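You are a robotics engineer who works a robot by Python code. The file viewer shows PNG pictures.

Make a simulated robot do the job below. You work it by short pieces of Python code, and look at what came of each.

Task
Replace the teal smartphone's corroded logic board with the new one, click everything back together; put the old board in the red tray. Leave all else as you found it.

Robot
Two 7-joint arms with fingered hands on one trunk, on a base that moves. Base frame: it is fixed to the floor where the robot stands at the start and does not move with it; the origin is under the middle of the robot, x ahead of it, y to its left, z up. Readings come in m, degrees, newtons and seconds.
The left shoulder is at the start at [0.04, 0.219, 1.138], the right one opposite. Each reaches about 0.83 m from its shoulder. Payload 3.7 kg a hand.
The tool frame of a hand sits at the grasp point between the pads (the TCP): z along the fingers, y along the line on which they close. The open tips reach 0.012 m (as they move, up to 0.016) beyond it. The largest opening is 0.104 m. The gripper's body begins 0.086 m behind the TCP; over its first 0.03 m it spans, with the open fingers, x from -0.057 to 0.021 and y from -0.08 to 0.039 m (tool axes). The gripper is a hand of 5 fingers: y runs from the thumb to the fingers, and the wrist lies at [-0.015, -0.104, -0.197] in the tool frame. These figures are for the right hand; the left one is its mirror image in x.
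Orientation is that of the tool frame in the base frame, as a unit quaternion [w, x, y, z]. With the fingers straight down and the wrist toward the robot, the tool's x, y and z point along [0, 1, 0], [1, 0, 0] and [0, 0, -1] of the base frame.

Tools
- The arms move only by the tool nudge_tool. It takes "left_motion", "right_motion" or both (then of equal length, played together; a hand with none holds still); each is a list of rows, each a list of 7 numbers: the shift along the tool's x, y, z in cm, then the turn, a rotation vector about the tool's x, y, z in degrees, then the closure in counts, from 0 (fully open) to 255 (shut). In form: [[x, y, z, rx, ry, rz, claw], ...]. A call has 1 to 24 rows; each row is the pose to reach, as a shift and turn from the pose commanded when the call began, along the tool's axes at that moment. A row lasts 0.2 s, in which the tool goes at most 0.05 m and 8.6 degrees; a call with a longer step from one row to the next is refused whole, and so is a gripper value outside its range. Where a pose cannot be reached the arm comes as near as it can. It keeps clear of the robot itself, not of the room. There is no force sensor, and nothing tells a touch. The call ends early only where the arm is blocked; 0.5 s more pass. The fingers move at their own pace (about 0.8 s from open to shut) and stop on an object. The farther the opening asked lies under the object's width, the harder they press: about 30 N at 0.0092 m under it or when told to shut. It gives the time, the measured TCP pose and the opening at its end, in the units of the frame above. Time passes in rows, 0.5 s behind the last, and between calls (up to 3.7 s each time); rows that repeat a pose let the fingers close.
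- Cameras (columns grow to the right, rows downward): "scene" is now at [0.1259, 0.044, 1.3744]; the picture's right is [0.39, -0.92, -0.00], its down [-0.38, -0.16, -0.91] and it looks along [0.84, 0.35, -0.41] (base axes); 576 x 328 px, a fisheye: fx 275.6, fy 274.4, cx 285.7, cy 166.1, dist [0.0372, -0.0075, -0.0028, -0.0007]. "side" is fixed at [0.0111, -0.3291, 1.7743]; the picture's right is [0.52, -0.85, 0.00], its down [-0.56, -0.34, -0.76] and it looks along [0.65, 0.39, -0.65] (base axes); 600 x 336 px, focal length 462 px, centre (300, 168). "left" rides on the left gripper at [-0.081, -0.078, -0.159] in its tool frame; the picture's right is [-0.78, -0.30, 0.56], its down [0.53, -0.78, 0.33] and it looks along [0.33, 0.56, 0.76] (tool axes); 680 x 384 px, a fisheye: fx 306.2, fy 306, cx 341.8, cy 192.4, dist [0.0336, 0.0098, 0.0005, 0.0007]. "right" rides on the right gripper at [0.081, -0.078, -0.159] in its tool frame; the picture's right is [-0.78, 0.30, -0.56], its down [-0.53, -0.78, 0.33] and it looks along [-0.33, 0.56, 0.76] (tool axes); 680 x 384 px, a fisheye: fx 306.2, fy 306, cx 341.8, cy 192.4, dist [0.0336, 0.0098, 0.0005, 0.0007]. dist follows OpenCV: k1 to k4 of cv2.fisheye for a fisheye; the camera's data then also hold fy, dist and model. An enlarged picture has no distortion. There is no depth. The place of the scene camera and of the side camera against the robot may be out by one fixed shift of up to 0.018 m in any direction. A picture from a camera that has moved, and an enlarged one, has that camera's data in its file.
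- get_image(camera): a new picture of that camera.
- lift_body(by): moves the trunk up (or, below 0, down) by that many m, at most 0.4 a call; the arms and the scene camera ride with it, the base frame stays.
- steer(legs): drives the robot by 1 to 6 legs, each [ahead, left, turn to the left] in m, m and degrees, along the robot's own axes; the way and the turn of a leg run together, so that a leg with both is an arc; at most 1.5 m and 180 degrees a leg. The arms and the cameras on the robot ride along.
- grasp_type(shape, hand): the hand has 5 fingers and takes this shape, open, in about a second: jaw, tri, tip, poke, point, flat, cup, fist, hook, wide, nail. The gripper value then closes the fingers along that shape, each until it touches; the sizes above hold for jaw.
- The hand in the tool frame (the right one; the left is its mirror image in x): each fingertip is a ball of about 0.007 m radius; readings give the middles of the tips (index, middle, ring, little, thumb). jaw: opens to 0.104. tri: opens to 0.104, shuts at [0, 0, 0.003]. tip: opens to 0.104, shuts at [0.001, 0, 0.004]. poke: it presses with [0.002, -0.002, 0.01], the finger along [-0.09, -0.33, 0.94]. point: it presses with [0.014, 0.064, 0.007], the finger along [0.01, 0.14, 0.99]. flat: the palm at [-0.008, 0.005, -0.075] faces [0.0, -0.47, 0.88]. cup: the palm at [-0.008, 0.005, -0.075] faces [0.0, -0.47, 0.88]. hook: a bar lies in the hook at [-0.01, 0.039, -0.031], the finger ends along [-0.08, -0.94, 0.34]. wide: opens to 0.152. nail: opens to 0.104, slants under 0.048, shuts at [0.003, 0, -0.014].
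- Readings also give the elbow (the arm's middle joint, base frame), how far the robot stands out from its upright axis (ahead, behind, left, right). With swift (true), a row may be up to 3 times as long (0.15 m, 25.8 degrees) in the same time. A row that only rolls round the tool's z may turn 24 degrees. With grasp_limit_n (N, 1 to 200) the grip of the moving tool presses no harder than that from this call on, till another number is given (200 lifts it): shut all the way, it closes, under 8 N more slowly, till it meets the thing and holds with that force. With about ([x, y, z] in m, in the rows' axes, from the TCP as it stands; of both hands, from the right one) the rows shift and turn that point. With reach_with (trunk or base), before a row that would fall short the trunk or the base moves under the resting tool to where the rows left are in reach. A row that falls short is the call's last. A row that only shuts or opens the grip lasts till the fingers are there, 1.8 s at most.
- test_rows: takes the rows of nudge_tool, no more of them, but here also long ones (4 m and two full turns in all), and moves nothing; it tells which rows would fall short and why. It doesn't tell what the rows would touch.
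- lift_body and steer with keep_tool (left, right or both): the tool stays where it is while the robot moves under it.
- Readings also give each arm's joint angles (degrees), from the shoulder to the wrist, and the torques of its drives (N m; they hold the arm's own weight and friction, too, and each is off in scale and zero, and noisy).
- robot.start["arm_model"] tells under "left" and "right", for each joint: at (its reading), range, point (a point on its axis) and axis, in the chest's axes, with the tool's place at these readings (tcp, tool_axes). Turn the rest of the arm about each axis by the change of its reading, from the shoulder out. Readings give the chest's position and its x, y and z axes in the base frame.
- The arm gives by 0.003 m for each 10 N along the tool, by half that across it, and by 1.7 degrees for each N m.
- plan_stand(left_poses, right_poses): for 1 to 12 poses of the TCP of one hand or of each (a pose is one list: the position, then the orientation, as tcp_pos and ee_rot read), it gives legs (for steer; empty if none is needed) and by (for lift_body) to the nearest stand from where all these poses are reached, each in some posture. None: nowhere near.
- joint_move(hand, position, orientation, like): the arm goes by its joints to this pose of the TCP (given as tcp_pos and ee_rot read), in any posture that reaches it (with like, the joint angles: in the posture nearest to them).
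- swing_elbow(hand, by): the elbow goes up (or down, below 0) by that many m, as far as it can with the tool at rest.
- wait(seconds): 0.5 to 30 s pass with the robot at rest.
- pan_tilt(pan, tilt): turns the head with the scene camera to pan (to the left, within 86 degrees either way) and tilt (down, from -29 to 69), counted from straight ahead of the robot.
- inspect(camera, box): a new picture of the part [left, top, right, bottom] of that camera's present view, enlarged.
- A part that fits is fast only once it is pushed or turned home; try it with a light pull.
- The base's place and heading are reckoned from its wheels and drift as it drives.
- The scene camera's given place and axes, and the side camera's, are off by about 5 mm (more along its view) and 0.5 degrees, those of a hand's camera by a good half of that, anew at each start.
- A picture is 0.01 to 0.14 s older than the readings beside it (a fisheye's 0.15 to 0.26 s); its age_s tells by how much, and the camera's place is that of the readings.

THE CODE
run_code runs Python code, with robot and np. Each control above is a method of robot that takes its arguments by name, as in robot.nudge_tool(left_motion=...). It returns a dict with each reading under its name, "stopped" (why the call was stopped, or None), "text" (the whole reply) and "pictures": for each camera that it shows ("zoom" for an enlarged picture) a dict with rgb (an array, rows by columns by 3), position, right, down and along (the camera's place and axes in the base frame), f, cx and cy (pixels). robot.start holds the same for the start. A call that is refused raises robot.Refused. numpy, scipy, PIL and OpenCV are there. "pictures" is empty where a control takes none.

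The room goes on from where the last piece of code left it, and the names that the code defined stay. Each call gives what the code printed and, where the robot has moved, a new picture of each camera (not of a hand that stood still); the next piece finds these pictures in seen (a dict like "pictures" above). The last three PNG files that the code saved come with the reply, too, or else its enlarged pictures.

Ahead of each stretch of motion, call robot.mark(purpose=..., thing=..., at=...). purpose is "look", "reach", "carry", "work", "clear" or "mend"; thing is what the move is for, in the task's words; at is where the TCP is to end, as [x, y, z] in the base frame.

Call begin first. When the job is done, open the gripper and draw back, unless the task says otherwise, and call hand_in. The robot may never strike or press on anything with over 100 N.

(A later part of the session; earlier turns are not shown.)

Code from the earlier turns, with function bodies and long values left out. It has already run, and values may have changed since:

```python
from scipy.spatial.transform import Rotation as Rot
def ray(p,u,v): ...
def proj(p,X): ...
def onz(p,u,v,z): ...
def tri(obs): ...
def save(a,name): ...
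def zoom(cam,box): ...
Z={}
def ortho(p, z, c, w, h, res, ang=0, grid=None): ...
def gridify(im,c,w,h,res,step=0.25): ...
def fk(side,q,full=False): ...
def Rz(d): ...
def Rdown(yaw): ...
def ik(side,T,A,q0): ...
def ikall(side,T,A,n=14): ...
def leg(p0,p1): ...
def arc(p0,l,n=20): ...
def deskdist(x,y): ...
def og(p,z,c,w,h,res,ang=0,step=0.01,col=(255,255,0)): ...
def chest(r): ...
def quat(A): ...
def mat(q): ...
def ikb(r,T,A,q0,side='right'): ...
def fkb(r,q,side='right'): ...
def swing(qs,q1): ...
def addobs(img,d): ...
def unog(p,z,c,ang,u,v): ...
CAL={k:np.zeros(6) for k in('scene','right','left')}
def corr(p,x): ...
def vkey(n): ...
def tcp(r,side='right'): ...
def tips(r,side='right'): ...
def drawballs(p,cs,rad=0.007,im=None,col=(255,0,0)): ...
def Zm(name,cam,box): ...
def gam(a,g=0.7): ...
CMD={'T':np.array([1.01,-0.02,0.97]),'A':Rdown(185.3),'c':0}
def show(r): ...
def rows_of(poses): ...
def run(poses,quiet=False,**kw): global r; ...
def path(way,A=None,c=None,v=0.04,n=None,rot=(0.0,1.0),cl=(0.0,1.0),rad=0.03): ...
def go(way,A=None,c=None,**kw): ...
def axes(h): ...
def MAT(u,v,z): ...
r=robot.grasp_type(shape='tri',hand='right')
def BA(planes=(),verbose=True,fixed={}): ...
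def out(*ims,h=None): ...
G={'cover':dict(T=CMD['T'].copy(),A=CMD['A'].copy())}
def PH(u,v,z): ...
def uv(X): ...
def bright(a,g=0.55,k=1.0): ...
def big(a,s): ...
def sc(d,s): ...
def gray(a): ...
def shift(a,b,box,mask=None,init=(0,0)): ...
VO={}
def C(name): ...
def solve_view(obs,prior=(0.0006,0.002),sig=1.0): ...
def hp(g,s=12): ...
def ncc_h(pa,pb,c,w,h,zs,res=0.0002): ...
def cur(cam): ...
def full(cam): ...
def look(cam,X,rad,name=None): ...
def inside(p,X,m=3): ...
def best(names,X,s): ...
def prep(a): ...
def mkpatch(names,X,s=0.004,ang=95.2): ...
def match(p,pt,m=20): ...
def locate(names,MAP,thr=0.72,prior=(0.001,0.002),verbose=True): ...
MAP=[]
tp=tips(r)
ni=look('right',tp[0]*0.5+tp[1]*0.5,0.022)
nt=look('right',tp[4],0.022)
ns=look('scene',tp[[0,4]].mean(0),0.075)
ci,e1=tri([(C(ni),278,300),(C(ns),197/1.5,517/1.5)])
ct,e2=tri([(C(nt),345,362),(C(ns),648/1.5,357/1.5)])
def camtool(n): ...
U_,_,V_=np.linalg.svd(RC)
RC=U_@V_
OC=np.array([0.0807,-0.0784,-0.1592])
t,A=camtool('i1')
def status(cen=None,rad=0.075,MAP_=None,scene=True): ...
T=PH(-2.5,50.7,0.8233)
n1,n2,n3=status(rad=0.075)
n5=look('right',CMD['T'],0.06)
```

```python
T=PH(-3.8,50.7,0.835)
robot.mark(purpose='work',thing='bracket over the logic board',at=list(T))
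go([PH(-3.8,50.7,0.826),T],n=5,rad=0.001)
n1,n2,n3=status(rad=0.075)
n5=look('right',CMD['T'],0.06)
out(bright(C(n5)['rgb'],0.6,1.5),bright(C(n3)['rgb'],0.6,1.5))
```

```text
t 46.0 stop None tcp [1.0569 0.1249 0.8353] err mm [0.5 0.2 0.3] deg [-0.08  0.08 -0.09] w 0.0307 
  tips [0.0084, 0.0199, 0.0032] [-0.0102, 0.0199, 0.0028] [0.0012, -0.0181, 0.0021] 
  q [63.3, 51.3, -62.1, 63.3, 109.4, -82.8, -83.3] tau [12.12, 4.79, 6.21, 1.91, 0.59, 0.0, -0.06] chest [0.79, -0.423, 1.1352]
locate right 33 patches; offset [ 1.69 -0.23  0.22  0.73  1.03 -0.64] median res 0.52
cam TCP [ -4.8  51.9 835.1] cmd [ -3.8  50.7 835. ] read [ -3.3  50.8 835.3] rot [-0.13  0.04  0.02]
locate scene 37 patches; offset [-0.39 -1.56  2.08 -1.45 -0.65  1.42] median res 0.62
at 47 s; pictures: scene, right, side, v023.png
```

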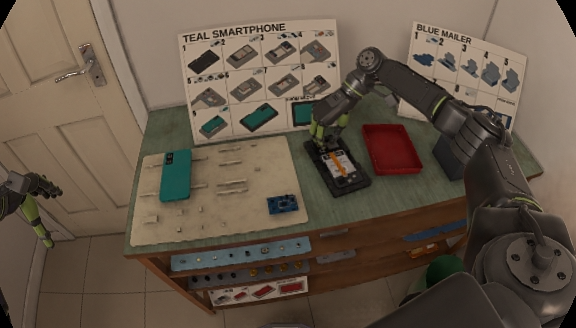

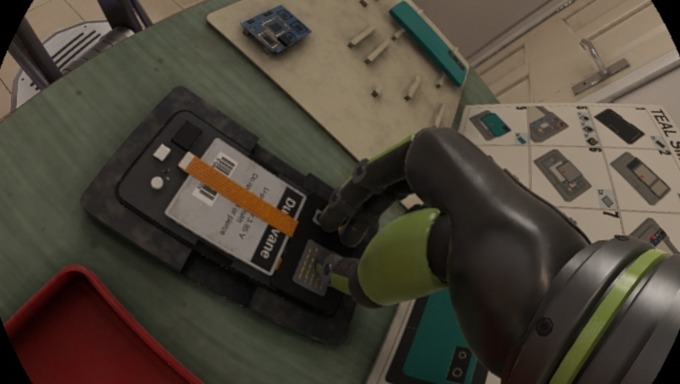

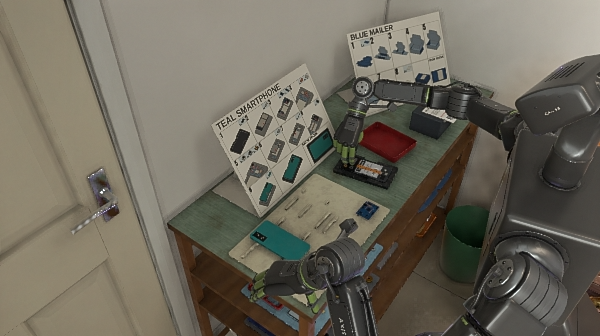

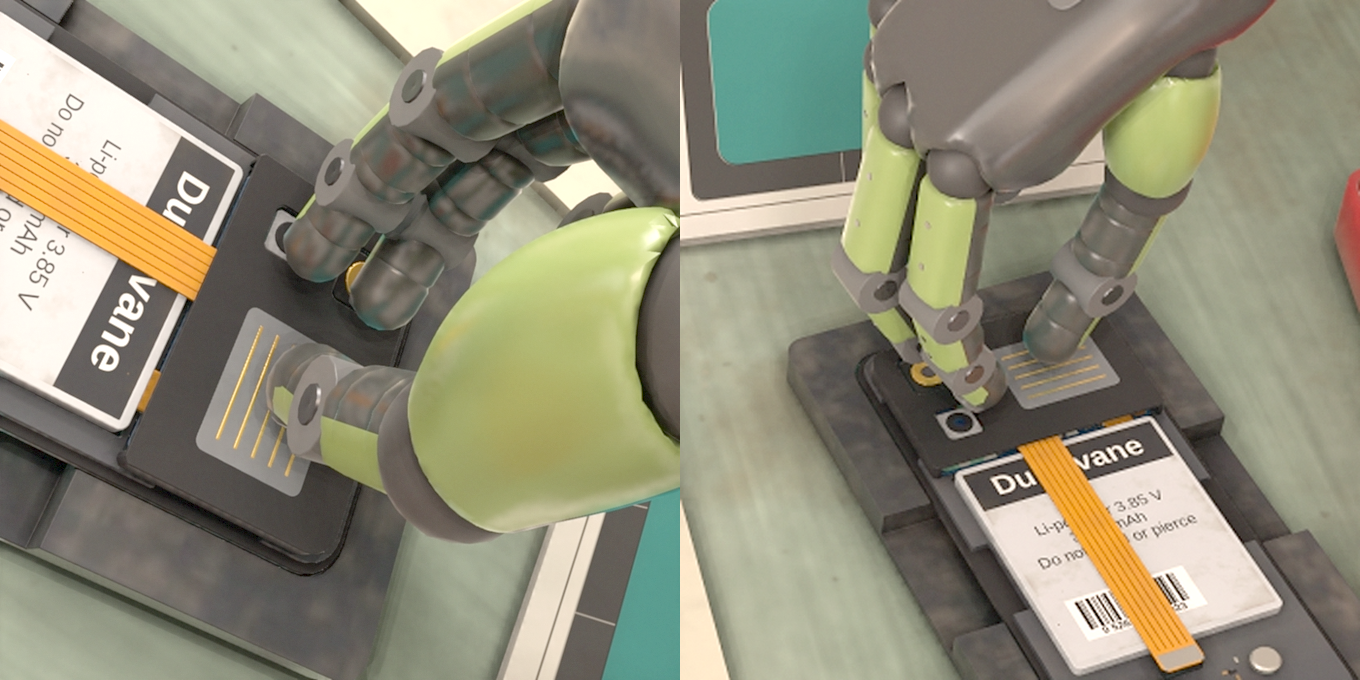

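```python
T=PH(-0.8,50.0,0.8243)
robot.mark(purpose='mend',thing='bracket over the logic board',at=list(T))
run([(PH(-2,50.5,0.838),CMD['A'],58),(PH(-0.8,50,0.838),CMD['A'],58),(PH(-0.8,50,0.838),CMD['A'],58)],quiet=True)
go([T],n=4)
n1,n2,n3=status(rad=0.075)
n5=look('right',CMD['T'],0.06)
out(bright(drawballs(C(n5),tips(r)),0.6,1.5),bright(drawballs(C(n3),tips(r)),0.6,1.5))
```

```text
t 48.9 stop None tcp [1.0589 0.1235 0.8249] err mm [-0.5 -0.8  0.6] deg [-0.08  0.08 -0.09] w 0.0822 
  tips [0.0088, 0.047, 0.0041] [-0.0093, 0.0471, 0.0039] [0.0007, -0.0494, 0.0033] 
  q [62.1, 51.1, -61.9, 62.6, 109.2, -82.2, -84.4] tau [11.6, 5.32, 6.16, 2.67, 0.51, 0.11, -0.01] chest [0.79, -0.423, 1.1352]
locate right 34 patches; offset [ 1.73 -0.64  0.86  0.72 -1.74  0.3 ] median res 0.39
cam TCP [ -2.7  50.3 825.7] cmd [ -0.8  50.  824.3] read [ -1.4  49.3 824.9] rot [-0.26  0.09  0.01]
locate scene 27 patches; offset [ 0.32 -0.68  0.74 -0.28 -1.99  0.96] median res 0.64
at 49 s; pictures: scene, right, side, v024.png
```

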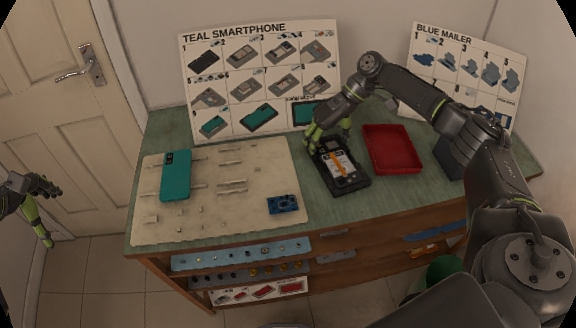

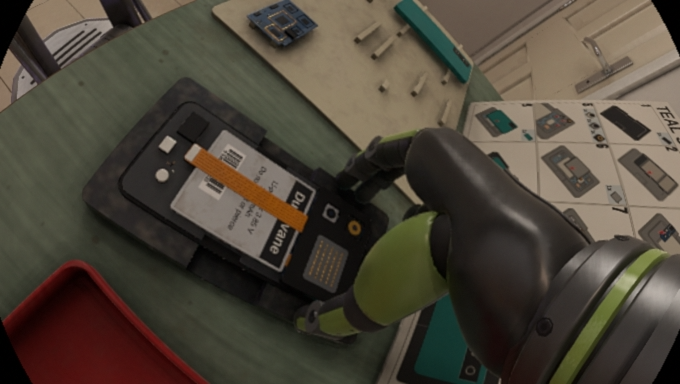

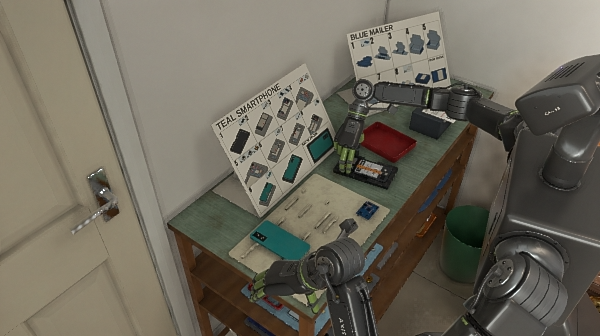

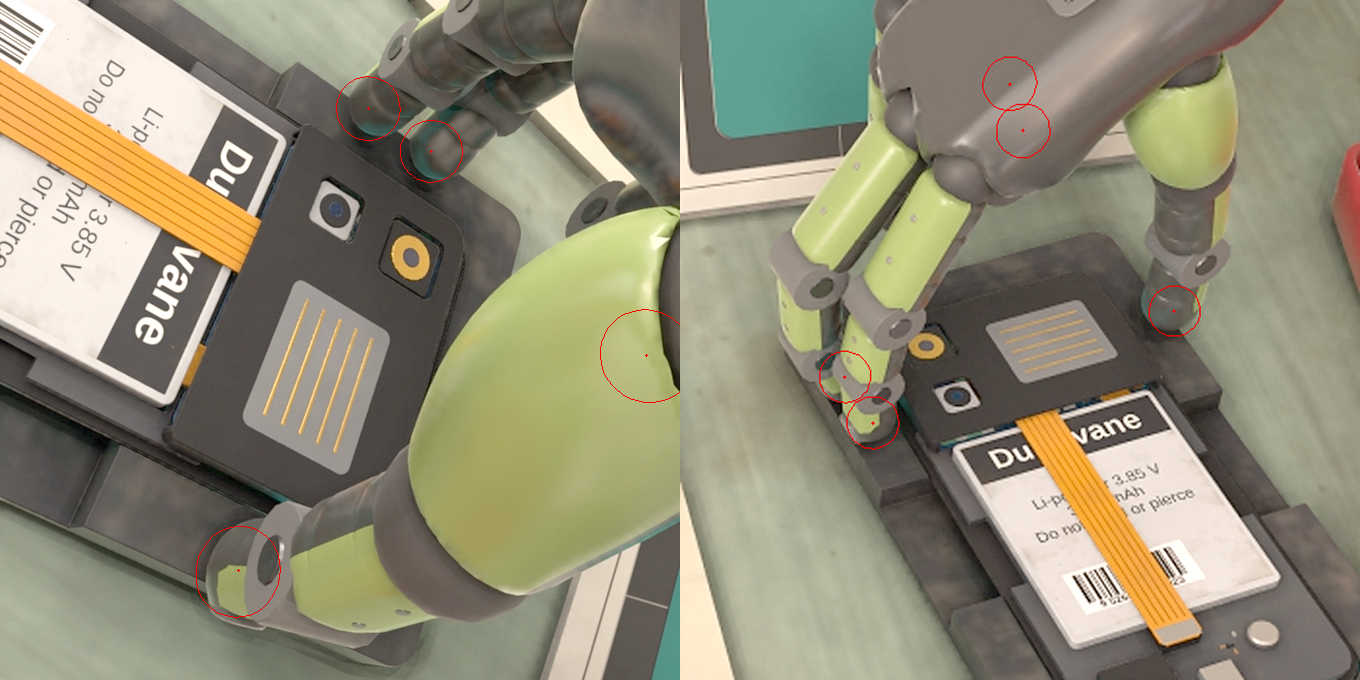

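```python
T=PH(-0.8,50.0,0.8218)
go([T],n=2)
n1,n2,n3=status(rad=0.075,scene=False)
```

```text
t 49.5 stop None tcp [1.0596 0.1241 0.8232] err mm [ 0.2 -0.2  1.4] deg [-0.1   0.4   0.07] w 0.0818 
  tips [0.0088, 0.047, 0.0041] [-0.0079, 0.047, 0.0043] [0.0007, -0.0494, 0.0033] 
  q [62.0, 50.8, -61.8, 62.1, 109.3, -82.2, -84.9] tau [10.88, 4.65, 5.36, 1.6, 0.14, 0.16, -0.05] chest [0.7903, -0.4233, 1.1348]
locate right 33 patches; offset [ 1.41 -0.58  0.26  0.81 -2.7   0.62] median res 0.51
cam TCP [ -2.9  50.5 824.2] cmd [ -0.8  50.  821.8] read [ -0.7  49.8 823.2] rot [-0.18  0.12  0.03]
at 49 s; pictures: scene, side, 139_zoom.png, 140_zoom.png
```

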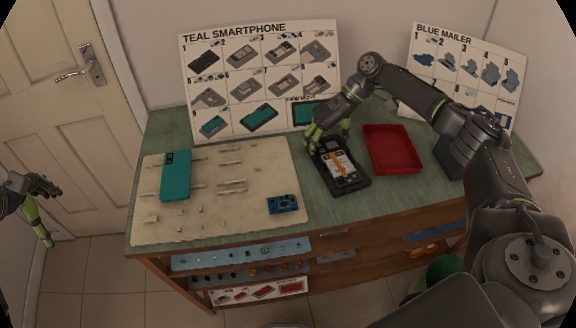

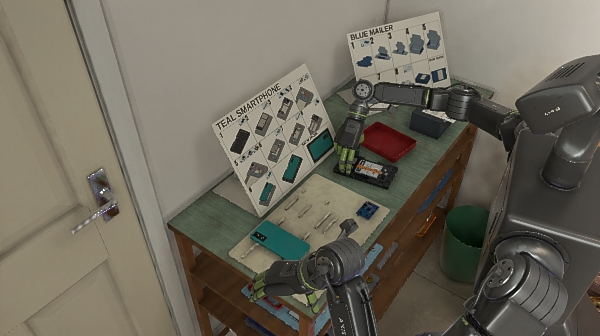

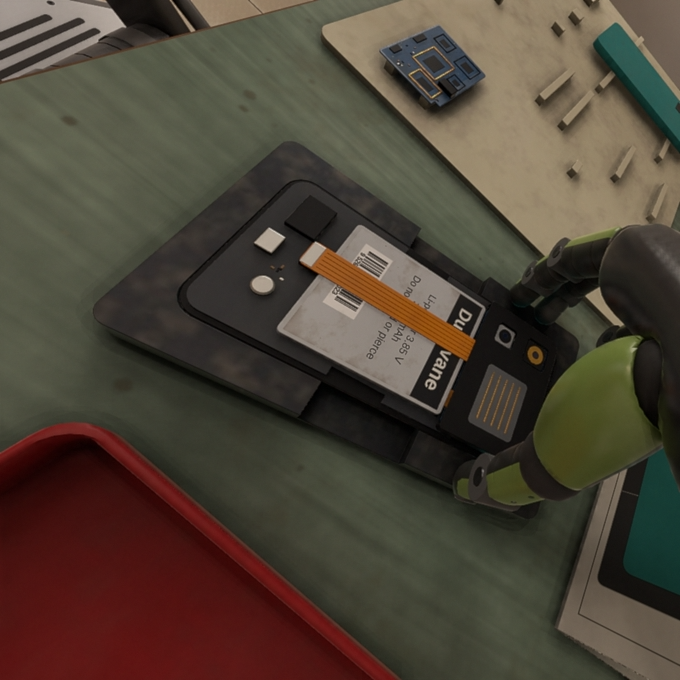

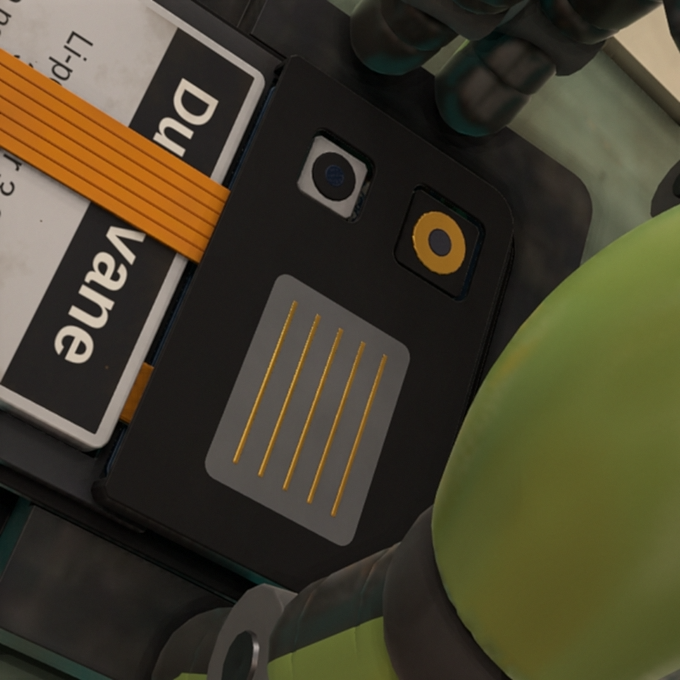

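```python
run([(CMD['T'],CMD['A'],255),(CMD['T'],CMD['A'],255)],grasp_limit_n=35)
n1,n2,n3=status(rad=0.075)
n5=look('right',CMD['T'],0.06)
out(bright(drawballs(C(n5),tips(r)),0.6,1.5),bright(drawballs(C(n3),tips(r)),0.6,1.5))
```

```text
t 50.4 stop None tcp [1.0565 0.1238 0.8242] err mm [-2.9 -0.5  2.4] deg [-0.1   0.4   0.07] w 0.0733 
  tips [0.0086, 0.0399, 0.0037] [-0.0086, 0.0407, 0.0029] [-0.0002, -0.0479, 0.0035] 
  q [62.0, 50.8, -61.8, 62.0, 109.3, -82.1, -84.9] tau [10.51, 6.6, 4.95, 1.61, -0.06, -0.06, -0.03] chest [0.7898, -0.423, 1.1347]
locate right 33 patches; offset [ 0.66  0.08  0.52  2.06 -0.49 -0.67] median res 0.47
cam TCP [ -3.8  51.8 823.5] cmd [ -0.8  50.  821.8] read [ -3.8  49.8 824.2] rot [-0.11  0.33  0.06]
locate scene 26 patches; offset [ 0.46 -0.69  0.78 -0.34 -2.04  1.11] median res 0.81
at 50 s; pictures: scene, right, side, v025.png
```

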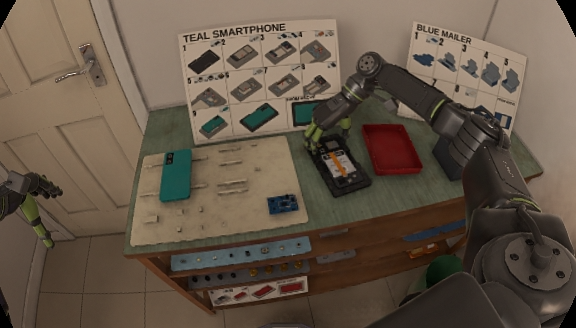

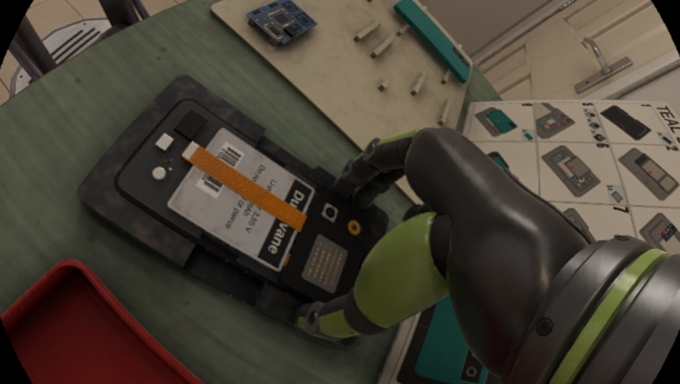

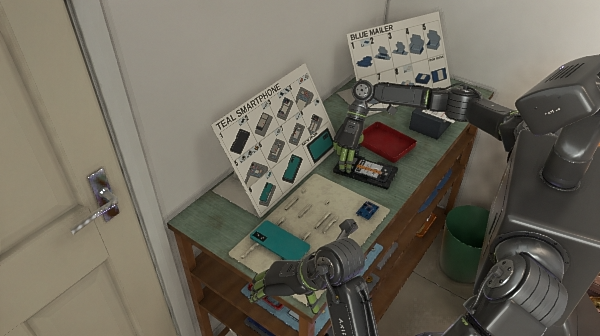

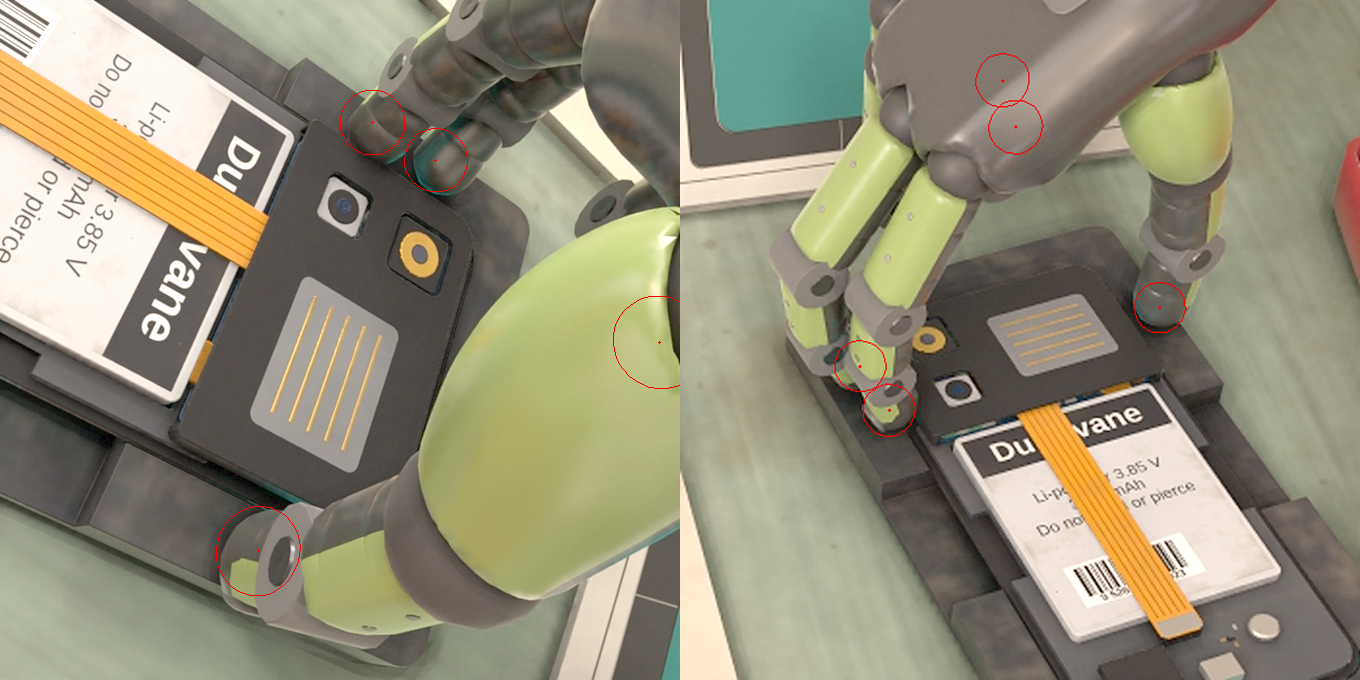

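```python
r=robot.wait(seconds=1.0);show(r)
```

```text
t 51.4 stop None tcp [1.056  0.1245 0.8291] err mm [-3.4  0.2  7.3] deg [ 0.07  0.25 -0.01] w 0.0487 
  tips [0.0077, 0.031, 0.0047] [-0.0088, 0.0345, 0.0031] [-0.0002, -0.0344, 0.0039] 
  q [62.4, 50.8, -61.7, 62.3, 109.2, -82.3, -84.3] tau [6.96, 5.57, 2.73, 0.42, -0.77, 0.07, -0.25] chest [0.7897, -0.4245, 1.1352]
at 51 s; pictures: scene, right, side
```

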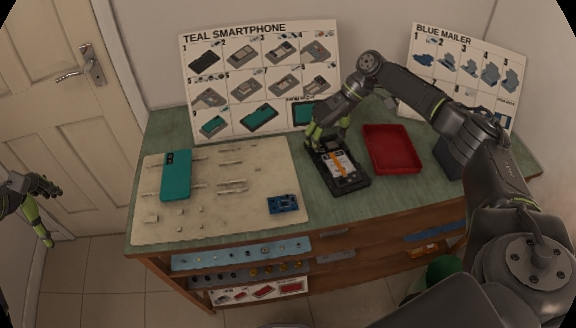

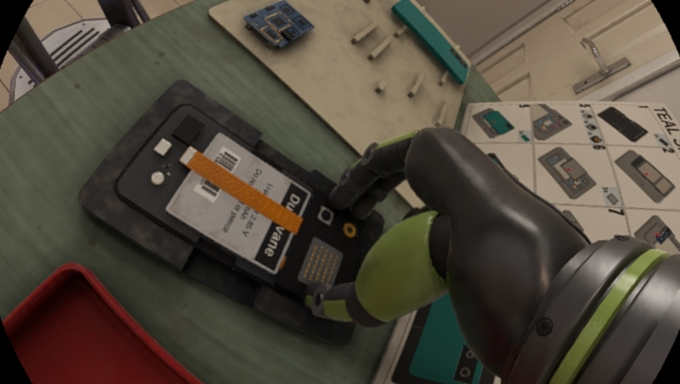

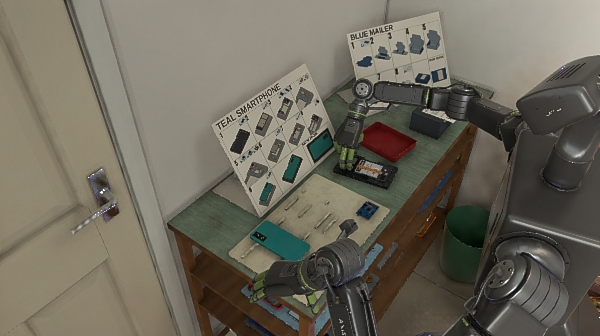

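```python
T=PH(-1.5,50.0,0.850)
robot.mark(purpose='mend',thing='bracket over the logic board',at=list(T))
go([T],c=110,n=4,cl=(0,0.25),grasp_limit_n=8)
r=robot.grasp_type(shape='nail',hand='right');CMD['c']=0;show(r)
n1,n2,n3=status(rad=0.085)
n5=look('right',CMD['T'],0.075)
out(bright(drawballs(C(n5),tips(r)),0.6,1.5),bright(drawballs(C(n3),tips(r)),0.6,1.5))
```

```text
t 52.7 stop None tcp [1.0592 0.1245 0.8495] err mm [ 0.5  0.3 -0.5] deg [-0.08  0.08  0.07] w 0.0588 
  tips [0.0078, 0.0357, 0.0033] [-0.0091, 0.037, 0.0039] [0.0, -0.0369, 0.0034] 
  q [64.4, 51.9, -62.2, 64.0, 109.7, -83.7, -82.4] tau [11.96, 4.7, 6.42, 1.9, 0.53, -0.08, 0.03] chest [0.7897, -0.4226, 1.1387]
t 53.6 stop None tcp [1.0589 0.1247 0.8497] err mm [ 0.2  0.5 -0.3] deg [-0.08  0.08  0.07] w 0.0954 
  tips [-0.0001, 0.0539, 0.0043] [-0.0092, -0.0038, -0.0421] [0.0, -0.0593, 0.0019] 
  q [64.4, 51.9, -62.2, 64.0, 109.7, -83.7, -82.4] tau [11.84, 5.1, 6.22, 2.33, 0.54, 0.04, -0.05] chest [0.7896, -0.4226, 1.1387]
locate right 42 patches; offset [ 1.05  0.6   1.14  0.96 -1.88 -0.18] median res 0.40
cam TCP [ -3.   51.7 849.8] cmd [ -1.5  50.  850. ] read [ -1.3  50.5 849.7] rot [-0.23  0.   -0.02]
locate scene 33 patches; offset [ 0.07 -0.58  1.38 -0.19 -1.35  1.1 ] median res 0.48
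at 54 s; pictures: scene, right, side, v026.png
```

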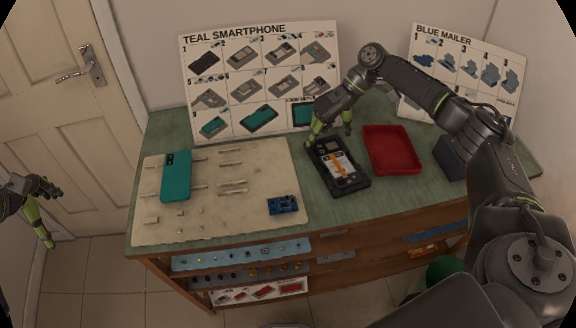

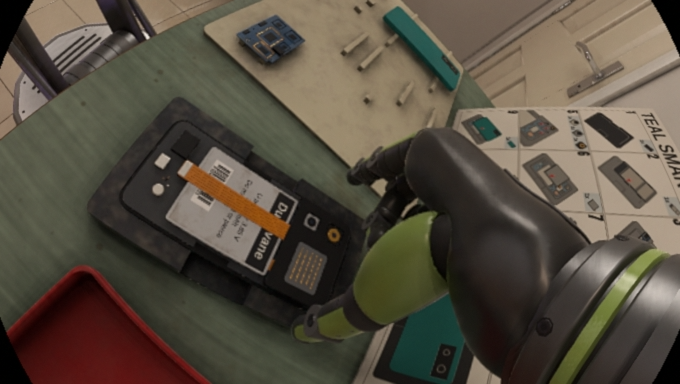

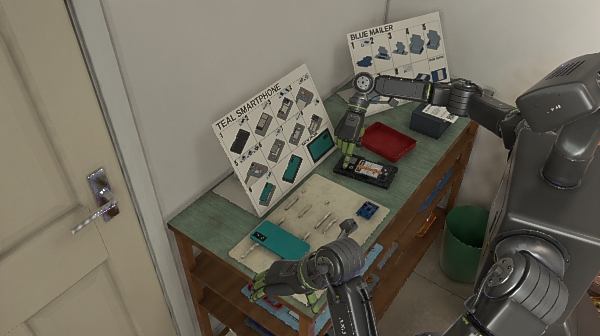

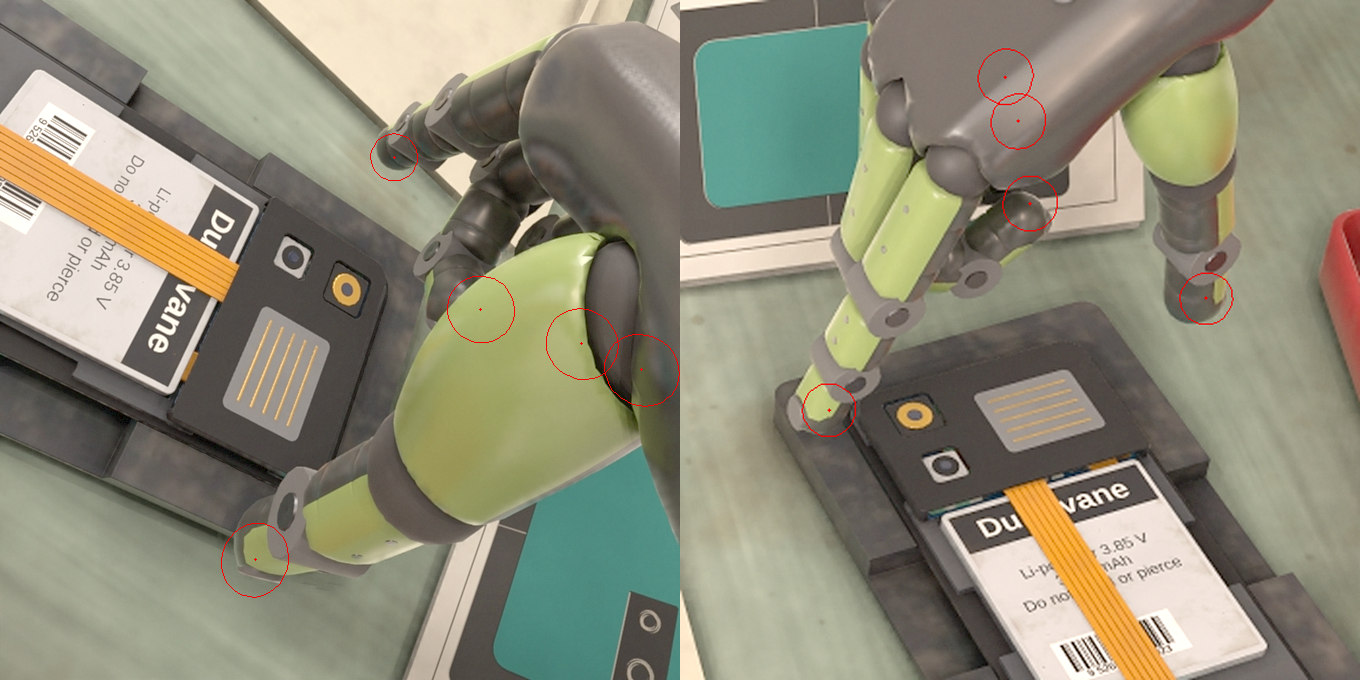

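```python
def fingers(scale=0.022):
    tp=tips(r)
    ni=look('right',tp[0]+[0,0,0.005],scale);nt=look('right',tp[4]+[0,0,0.005],scale);si=look('scene',tp[0]+[0,0,0.008],0.03);st=look('scene',tp[4]+[0,0,0.008],0.03)
    out(bright(C(ni)['rgb'],0.6,1.5),bright(C(nt)['rgb'],0.6,1.5));out(bright(C(si)['rgb'],0.6,1.5),bright(C(st)['rgb'],0.6,1.5),h=680)
    return ni,nt,si,st
run([(CMD['T'],CMD['A'],58)])
n1,n2,n3=status(rad=0.085)
F58=fingers()
```

```text
t 57.3 stop None tcp [1.0589 0.1247 0.8496] err mm [ 0.2  0.5 -0.4] deg [-0.08  0.08  0.07] w 0.0778 
  tips [-0.0002, 0.0467, 0.0042] [-0.0084, -0.0038, -0.0473] [-0.0008, -0.0489, 0.003] 
  q [64.4, 51.9, -62.2, 63.9, 109.7, -83.7, -82.4] tau [11.96, 5.07, 6.22, 2.33, 0.55, 0.04, -0.01] chest [0.7896, -0.4226, 1.1387]
locate right 47 patches; offset [ 0.91  0.45  1.03  0.38 -1.17 -0.63] median res 0.52
cam TCP [ -2.9  51.7 849.8] cmd [ -1.5  50.  850. ] read [ -1.3  50.5 849.6] rot [-0.18 -0.01 -0.04]
locate scene 33 patches; offset [ 0.19 -0.28  1.21  0.16 -1.5   1.02] median res 0.57
at 57 s; pictures: scene, right, side, v027.png, v028.png
```

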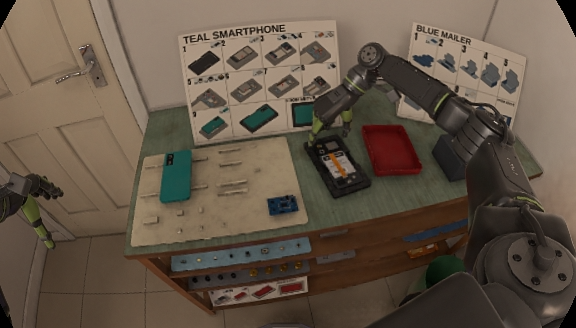

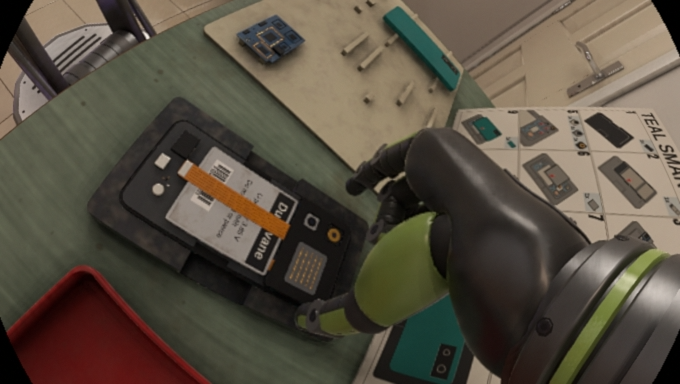

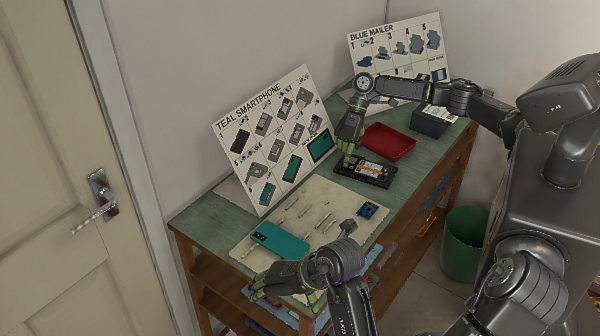

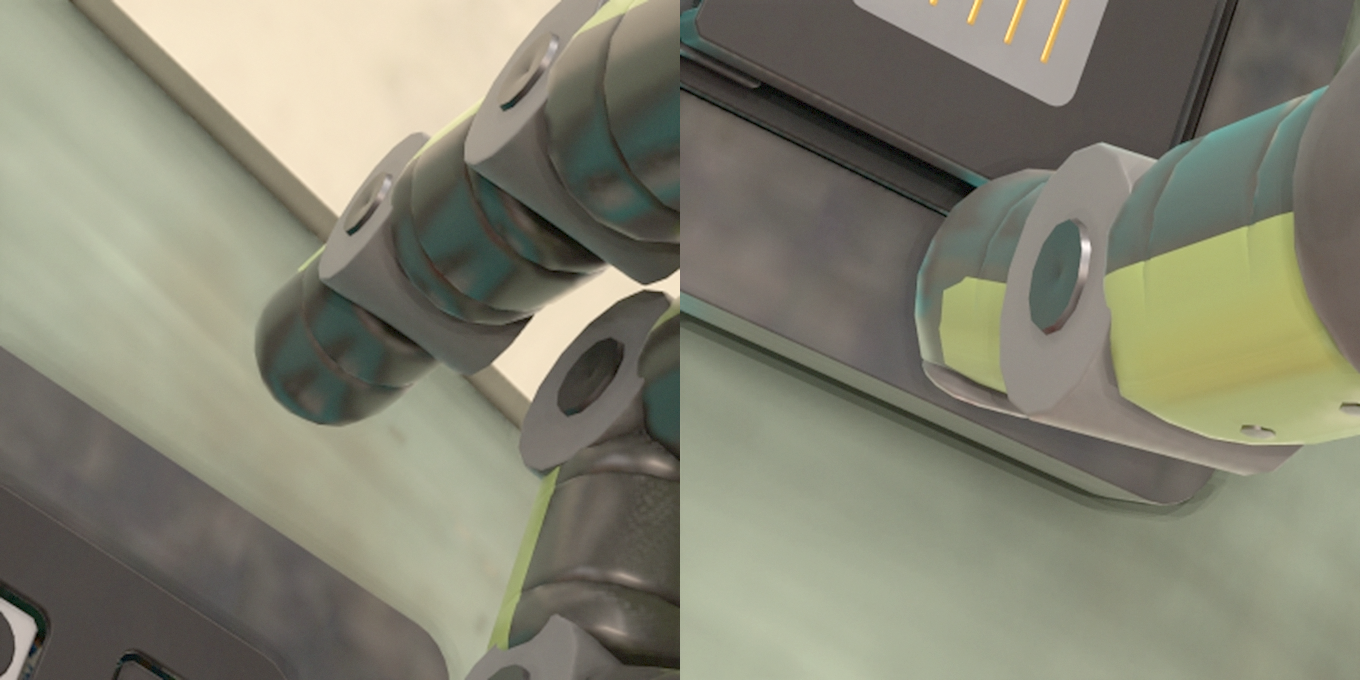

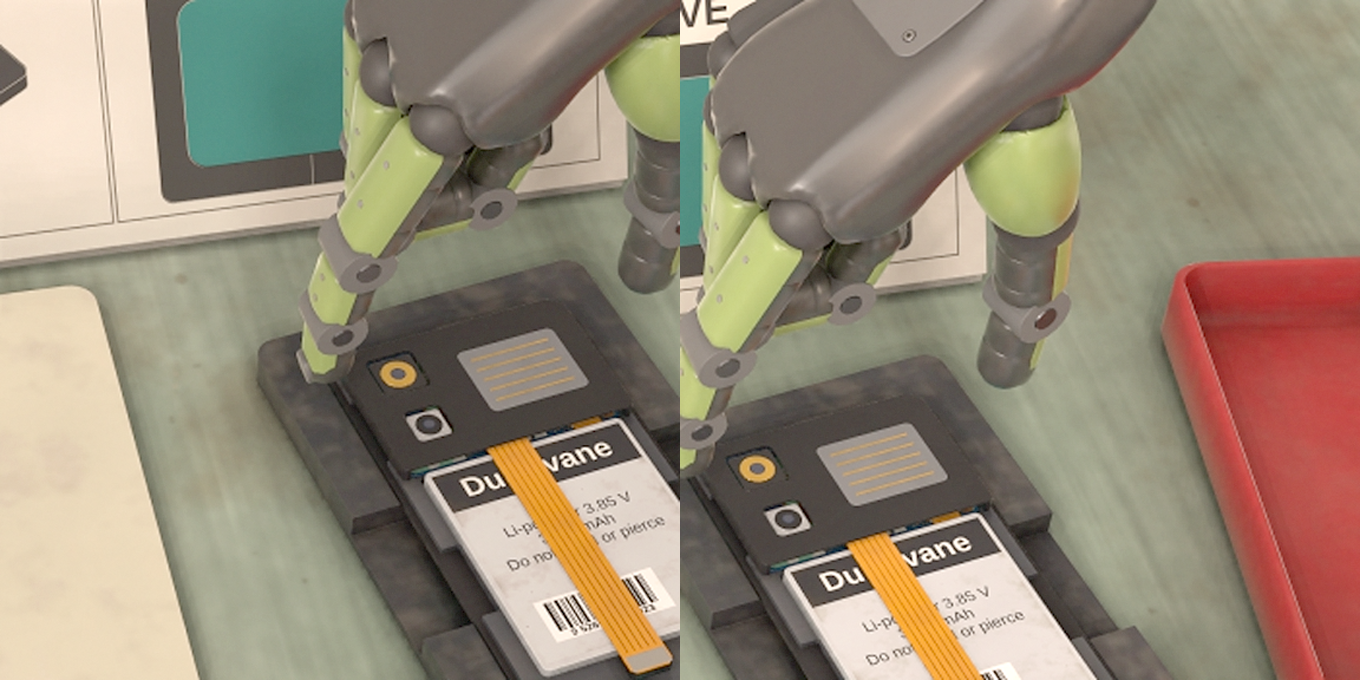

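```python
robot.mark(purpose='look',thing='fingernails, for the bracket over the logic board',at=list(CMD['T']))
run([(CMD['T'],CMD['A'],142)])
n1,n2,n3=status(rad=0.085)
F142=fingers()
```

```text
t 58.8 stop None tcp [1.0589 0.1246 0.8496] err mm [ 0.2  0.4 -0.4] deg [-0.08  0.08  0.07] w 0.0477 
  tips [0.0007, 0.0304, -0.0143] [-0.0084, -0.0038, -0.0473] [-0.0003, -0.0309, -0.0144] 
  q [64.4, 51.9, -62.2, 63.9, 109.7, -83.7, -82.4] tau [11.91, 5.0, 6.39, 2.19, 0.55, 0.05, -0.03] chest [0.7896, -0.4226, 1.1387]
locate right 44 patches; offset [ 0.93  0.67  1.11  1.35 -1.28 -0.05] median res 0.46
cam TCP [ -3.   51.7 849.7] cmd [ -1.5  50.  850. ] read [ -1.3  50.4 849.6] rot [-0.22  0.03 -0.03]
locate scene 39 patches; offset [ 0.33 -0.37  1.01  0.04 -1.79  0.95] median res 0.62
at 59 s; pictures: scene, right, side, v029.png, v030.png
```

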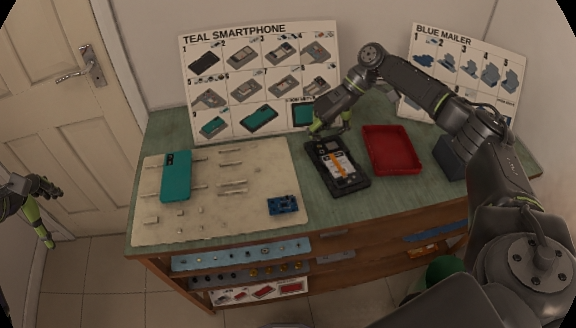

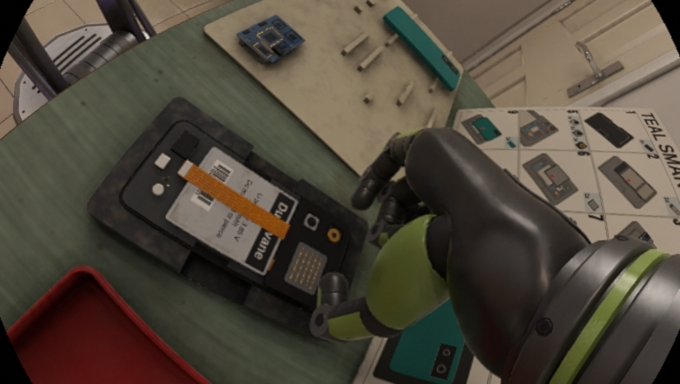

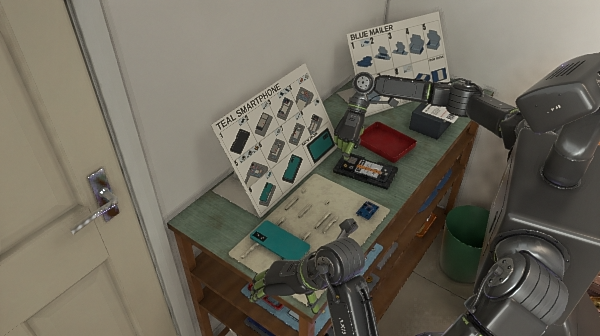

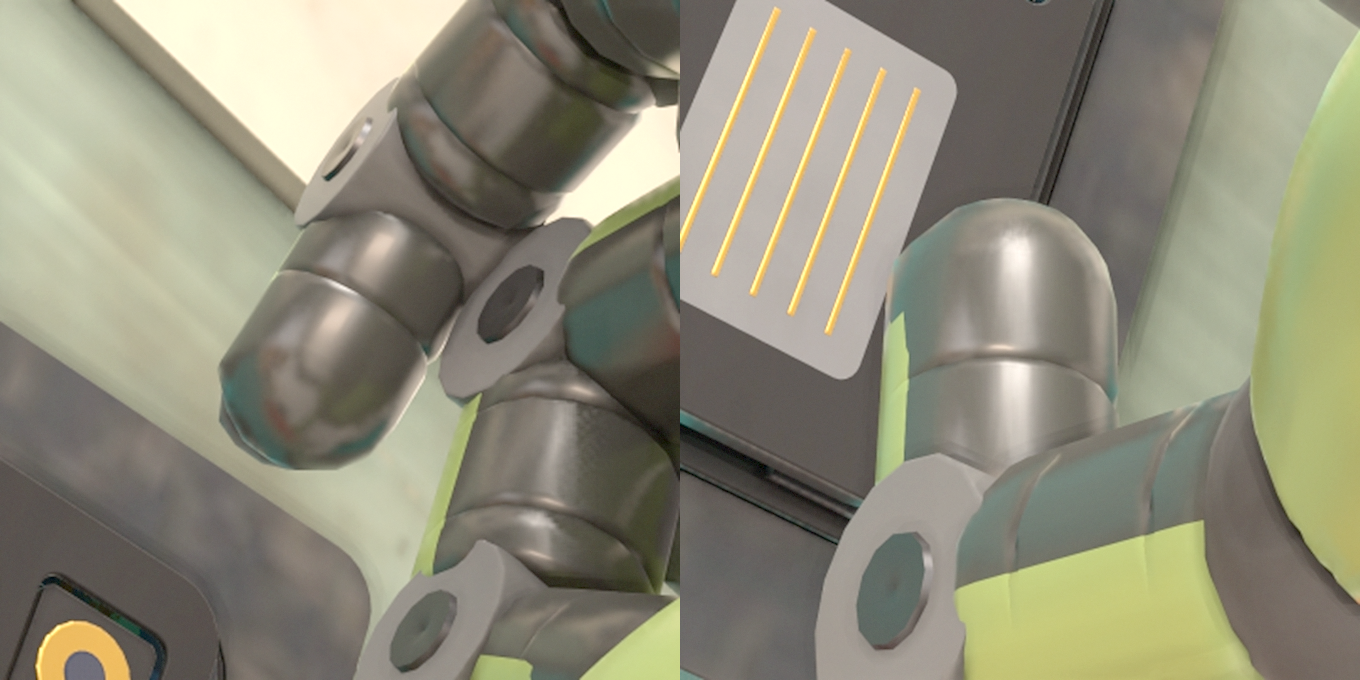

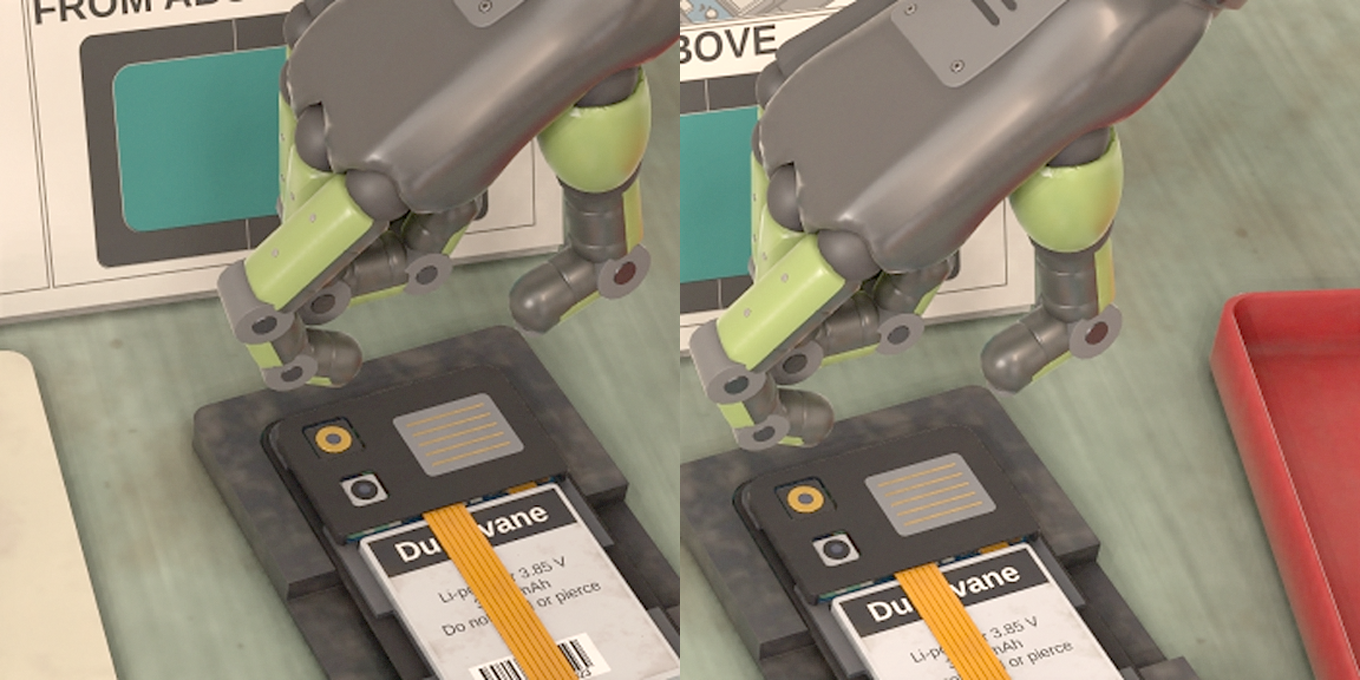

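```python
ni,nt,si,st=F142;k=576/680
t,A=camtool(n1)
def tl(*o):
    X,e=tri(list(o)); return np.round(A.T@(X-t)*1000,1),e
print('dip',tl((C(ni),348,147),(C(si),291*k,373*k)),'ball',tl((C(ni),312,378),(C(si),337*k,358*k)))
print('ip',tl((C(nt),213,590),(C(st),417*k,331*k)),'ball',tl((C(nt),323,305),(C(st),329*k,363*k)))
a=look('scene',tips(r)[0],0.012);b=look('scene',tips(r)[4],0.012)
def crop(n,X,hw,s):
    p=C(n);q=proj(p,X);x0=int(q[0]-hw);y0=int(q[1]-hw);print(n,x0,y0,s);return big(p['rgb'][max(y0,0):y0+2*hw,max(x0,0):x0+2*hw],s)
out(bright(crop(a,tips(r)[0],90,4),0.6,1.5),bright(crop(b,tips(r)[4],90,4),0.6,1.5))
CAL['side']=np.zeros(6)
s_=look('side',CMD['T'],0.08);l_=look('left',CMD['T'],0.12) if inside(C(full('left')),CMD['T']) else None
out(big(bright(C(s_)['rgb'],0.6,1.5),2));print(l_)
```

```text
dip (array([  6.7,  44.1, -20.1]), [0.2, 0.2]) ball (array([  0.7,  27.8, -14.7]), [0.0, 0.0])
ip (array([  6.8, -52.5, -24.2]), [0.0, 0.0]) ball (array([  1. , -30.8, -15.2]), [0.2, 0.2])
z71 197 197 4
z72 196 197 4
None
at 59 s; pictures: v031.png, v032.png
```

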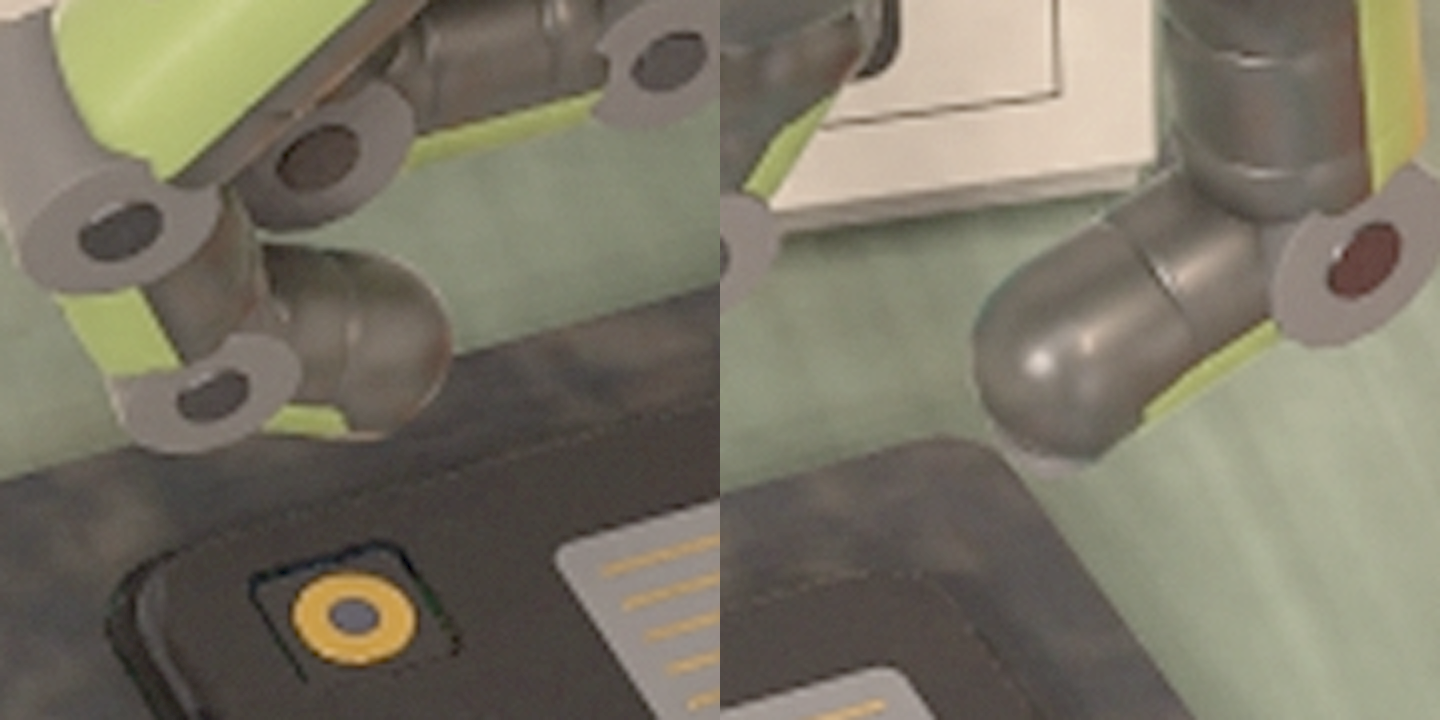

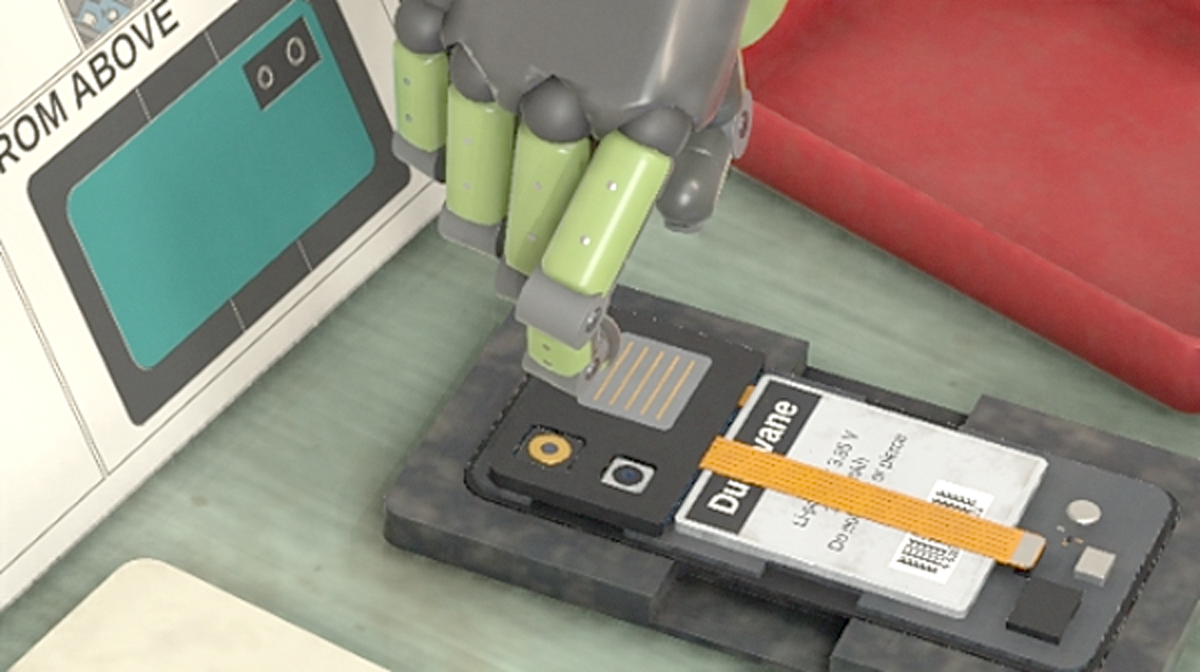

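```python
def Rt(yaw,pitch=0,roll=0):
    # pitch>0: index side lower ; roll about the closing line
    return Rdown(yaw)@Rot.from_euler('xy',[pitch,roll],degrees=True).as_matrix()
A=Rt(95.2,5);print(A[:,1],A[:,2])
Mo=np.array([0.0006,-0.0015,-0.015])
M=PH(8.5,52.7,0.8248+0.012);T=M-A@Mo;print(uv(T))
ps=path([T+[0,0,0.018],T],A,None,rot=(0,0.85))
print(robot.test_rows(right_motion=rows_of(ps))['text'])
robot.mark(purpose='mend',thing='bracket over the logic board',at=list(T-[0,0,0.012]))
run(ps)
n1,n2,n3=status(rad=0.085)
n5=look('right',CMD['T']+[0,0,0.005],0.06)
out(bright(drawballs(C(n5),tips(r)),0.6,1.5),bright(drawballs(C(n3),tips(r)),0.6,1.5))
```

```text
[-0.0903  0.9921 -0.0872] [ 0.0079 -0.0868 -0.9962]
[  9.1  52.9 821.7]
every row is in reach
right fingertips at the last pose, as now bent (base frame): [[1.065, 0.159, 0.833], [1.078, 0.129, 0.869], [1.094, 0.128, 0.878], [1.105, 0.129, 0.884], [1.072, 0.098, 0.838]]
t 63.3 stop None tcp [1.0687 0.1292 0.8225] err mm [-0.3  1.1  0.8] deg [ 0.06  0.22 -0.16] w 0.0478 
  tips [0.0007, 0.0304, -0.0143] [-0.0084, -0.0038, -0.0473] [-0.0003, -0.0309, -0.0144] 
  q [58.0, 64.3, -68.6, 99.6, 54.8, -59.0, 41.7] tau [9.15, 5.59, 7.23, 1.92, -0.57, 0.5, 0.02] chest [0.7906, -0.4241, 1.1356]
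locate right 32 patches; offset [-0.09 -0.92  0.56  1.14 -0.51 -0.18] median res 0.68
cam TCP [  8.4  55.2 822.3] cmd [  9.1  52.9 821.7] read [  8.9  54.1 822.5] rot [-0.02  0.14 -0.14]
locate scene 36 patches; offset [-0.15 -0.93  1.39 -0.64 -1.15  0.89] median res 0.59
at 63 s; pictures: scene, right, side, v033.png
```

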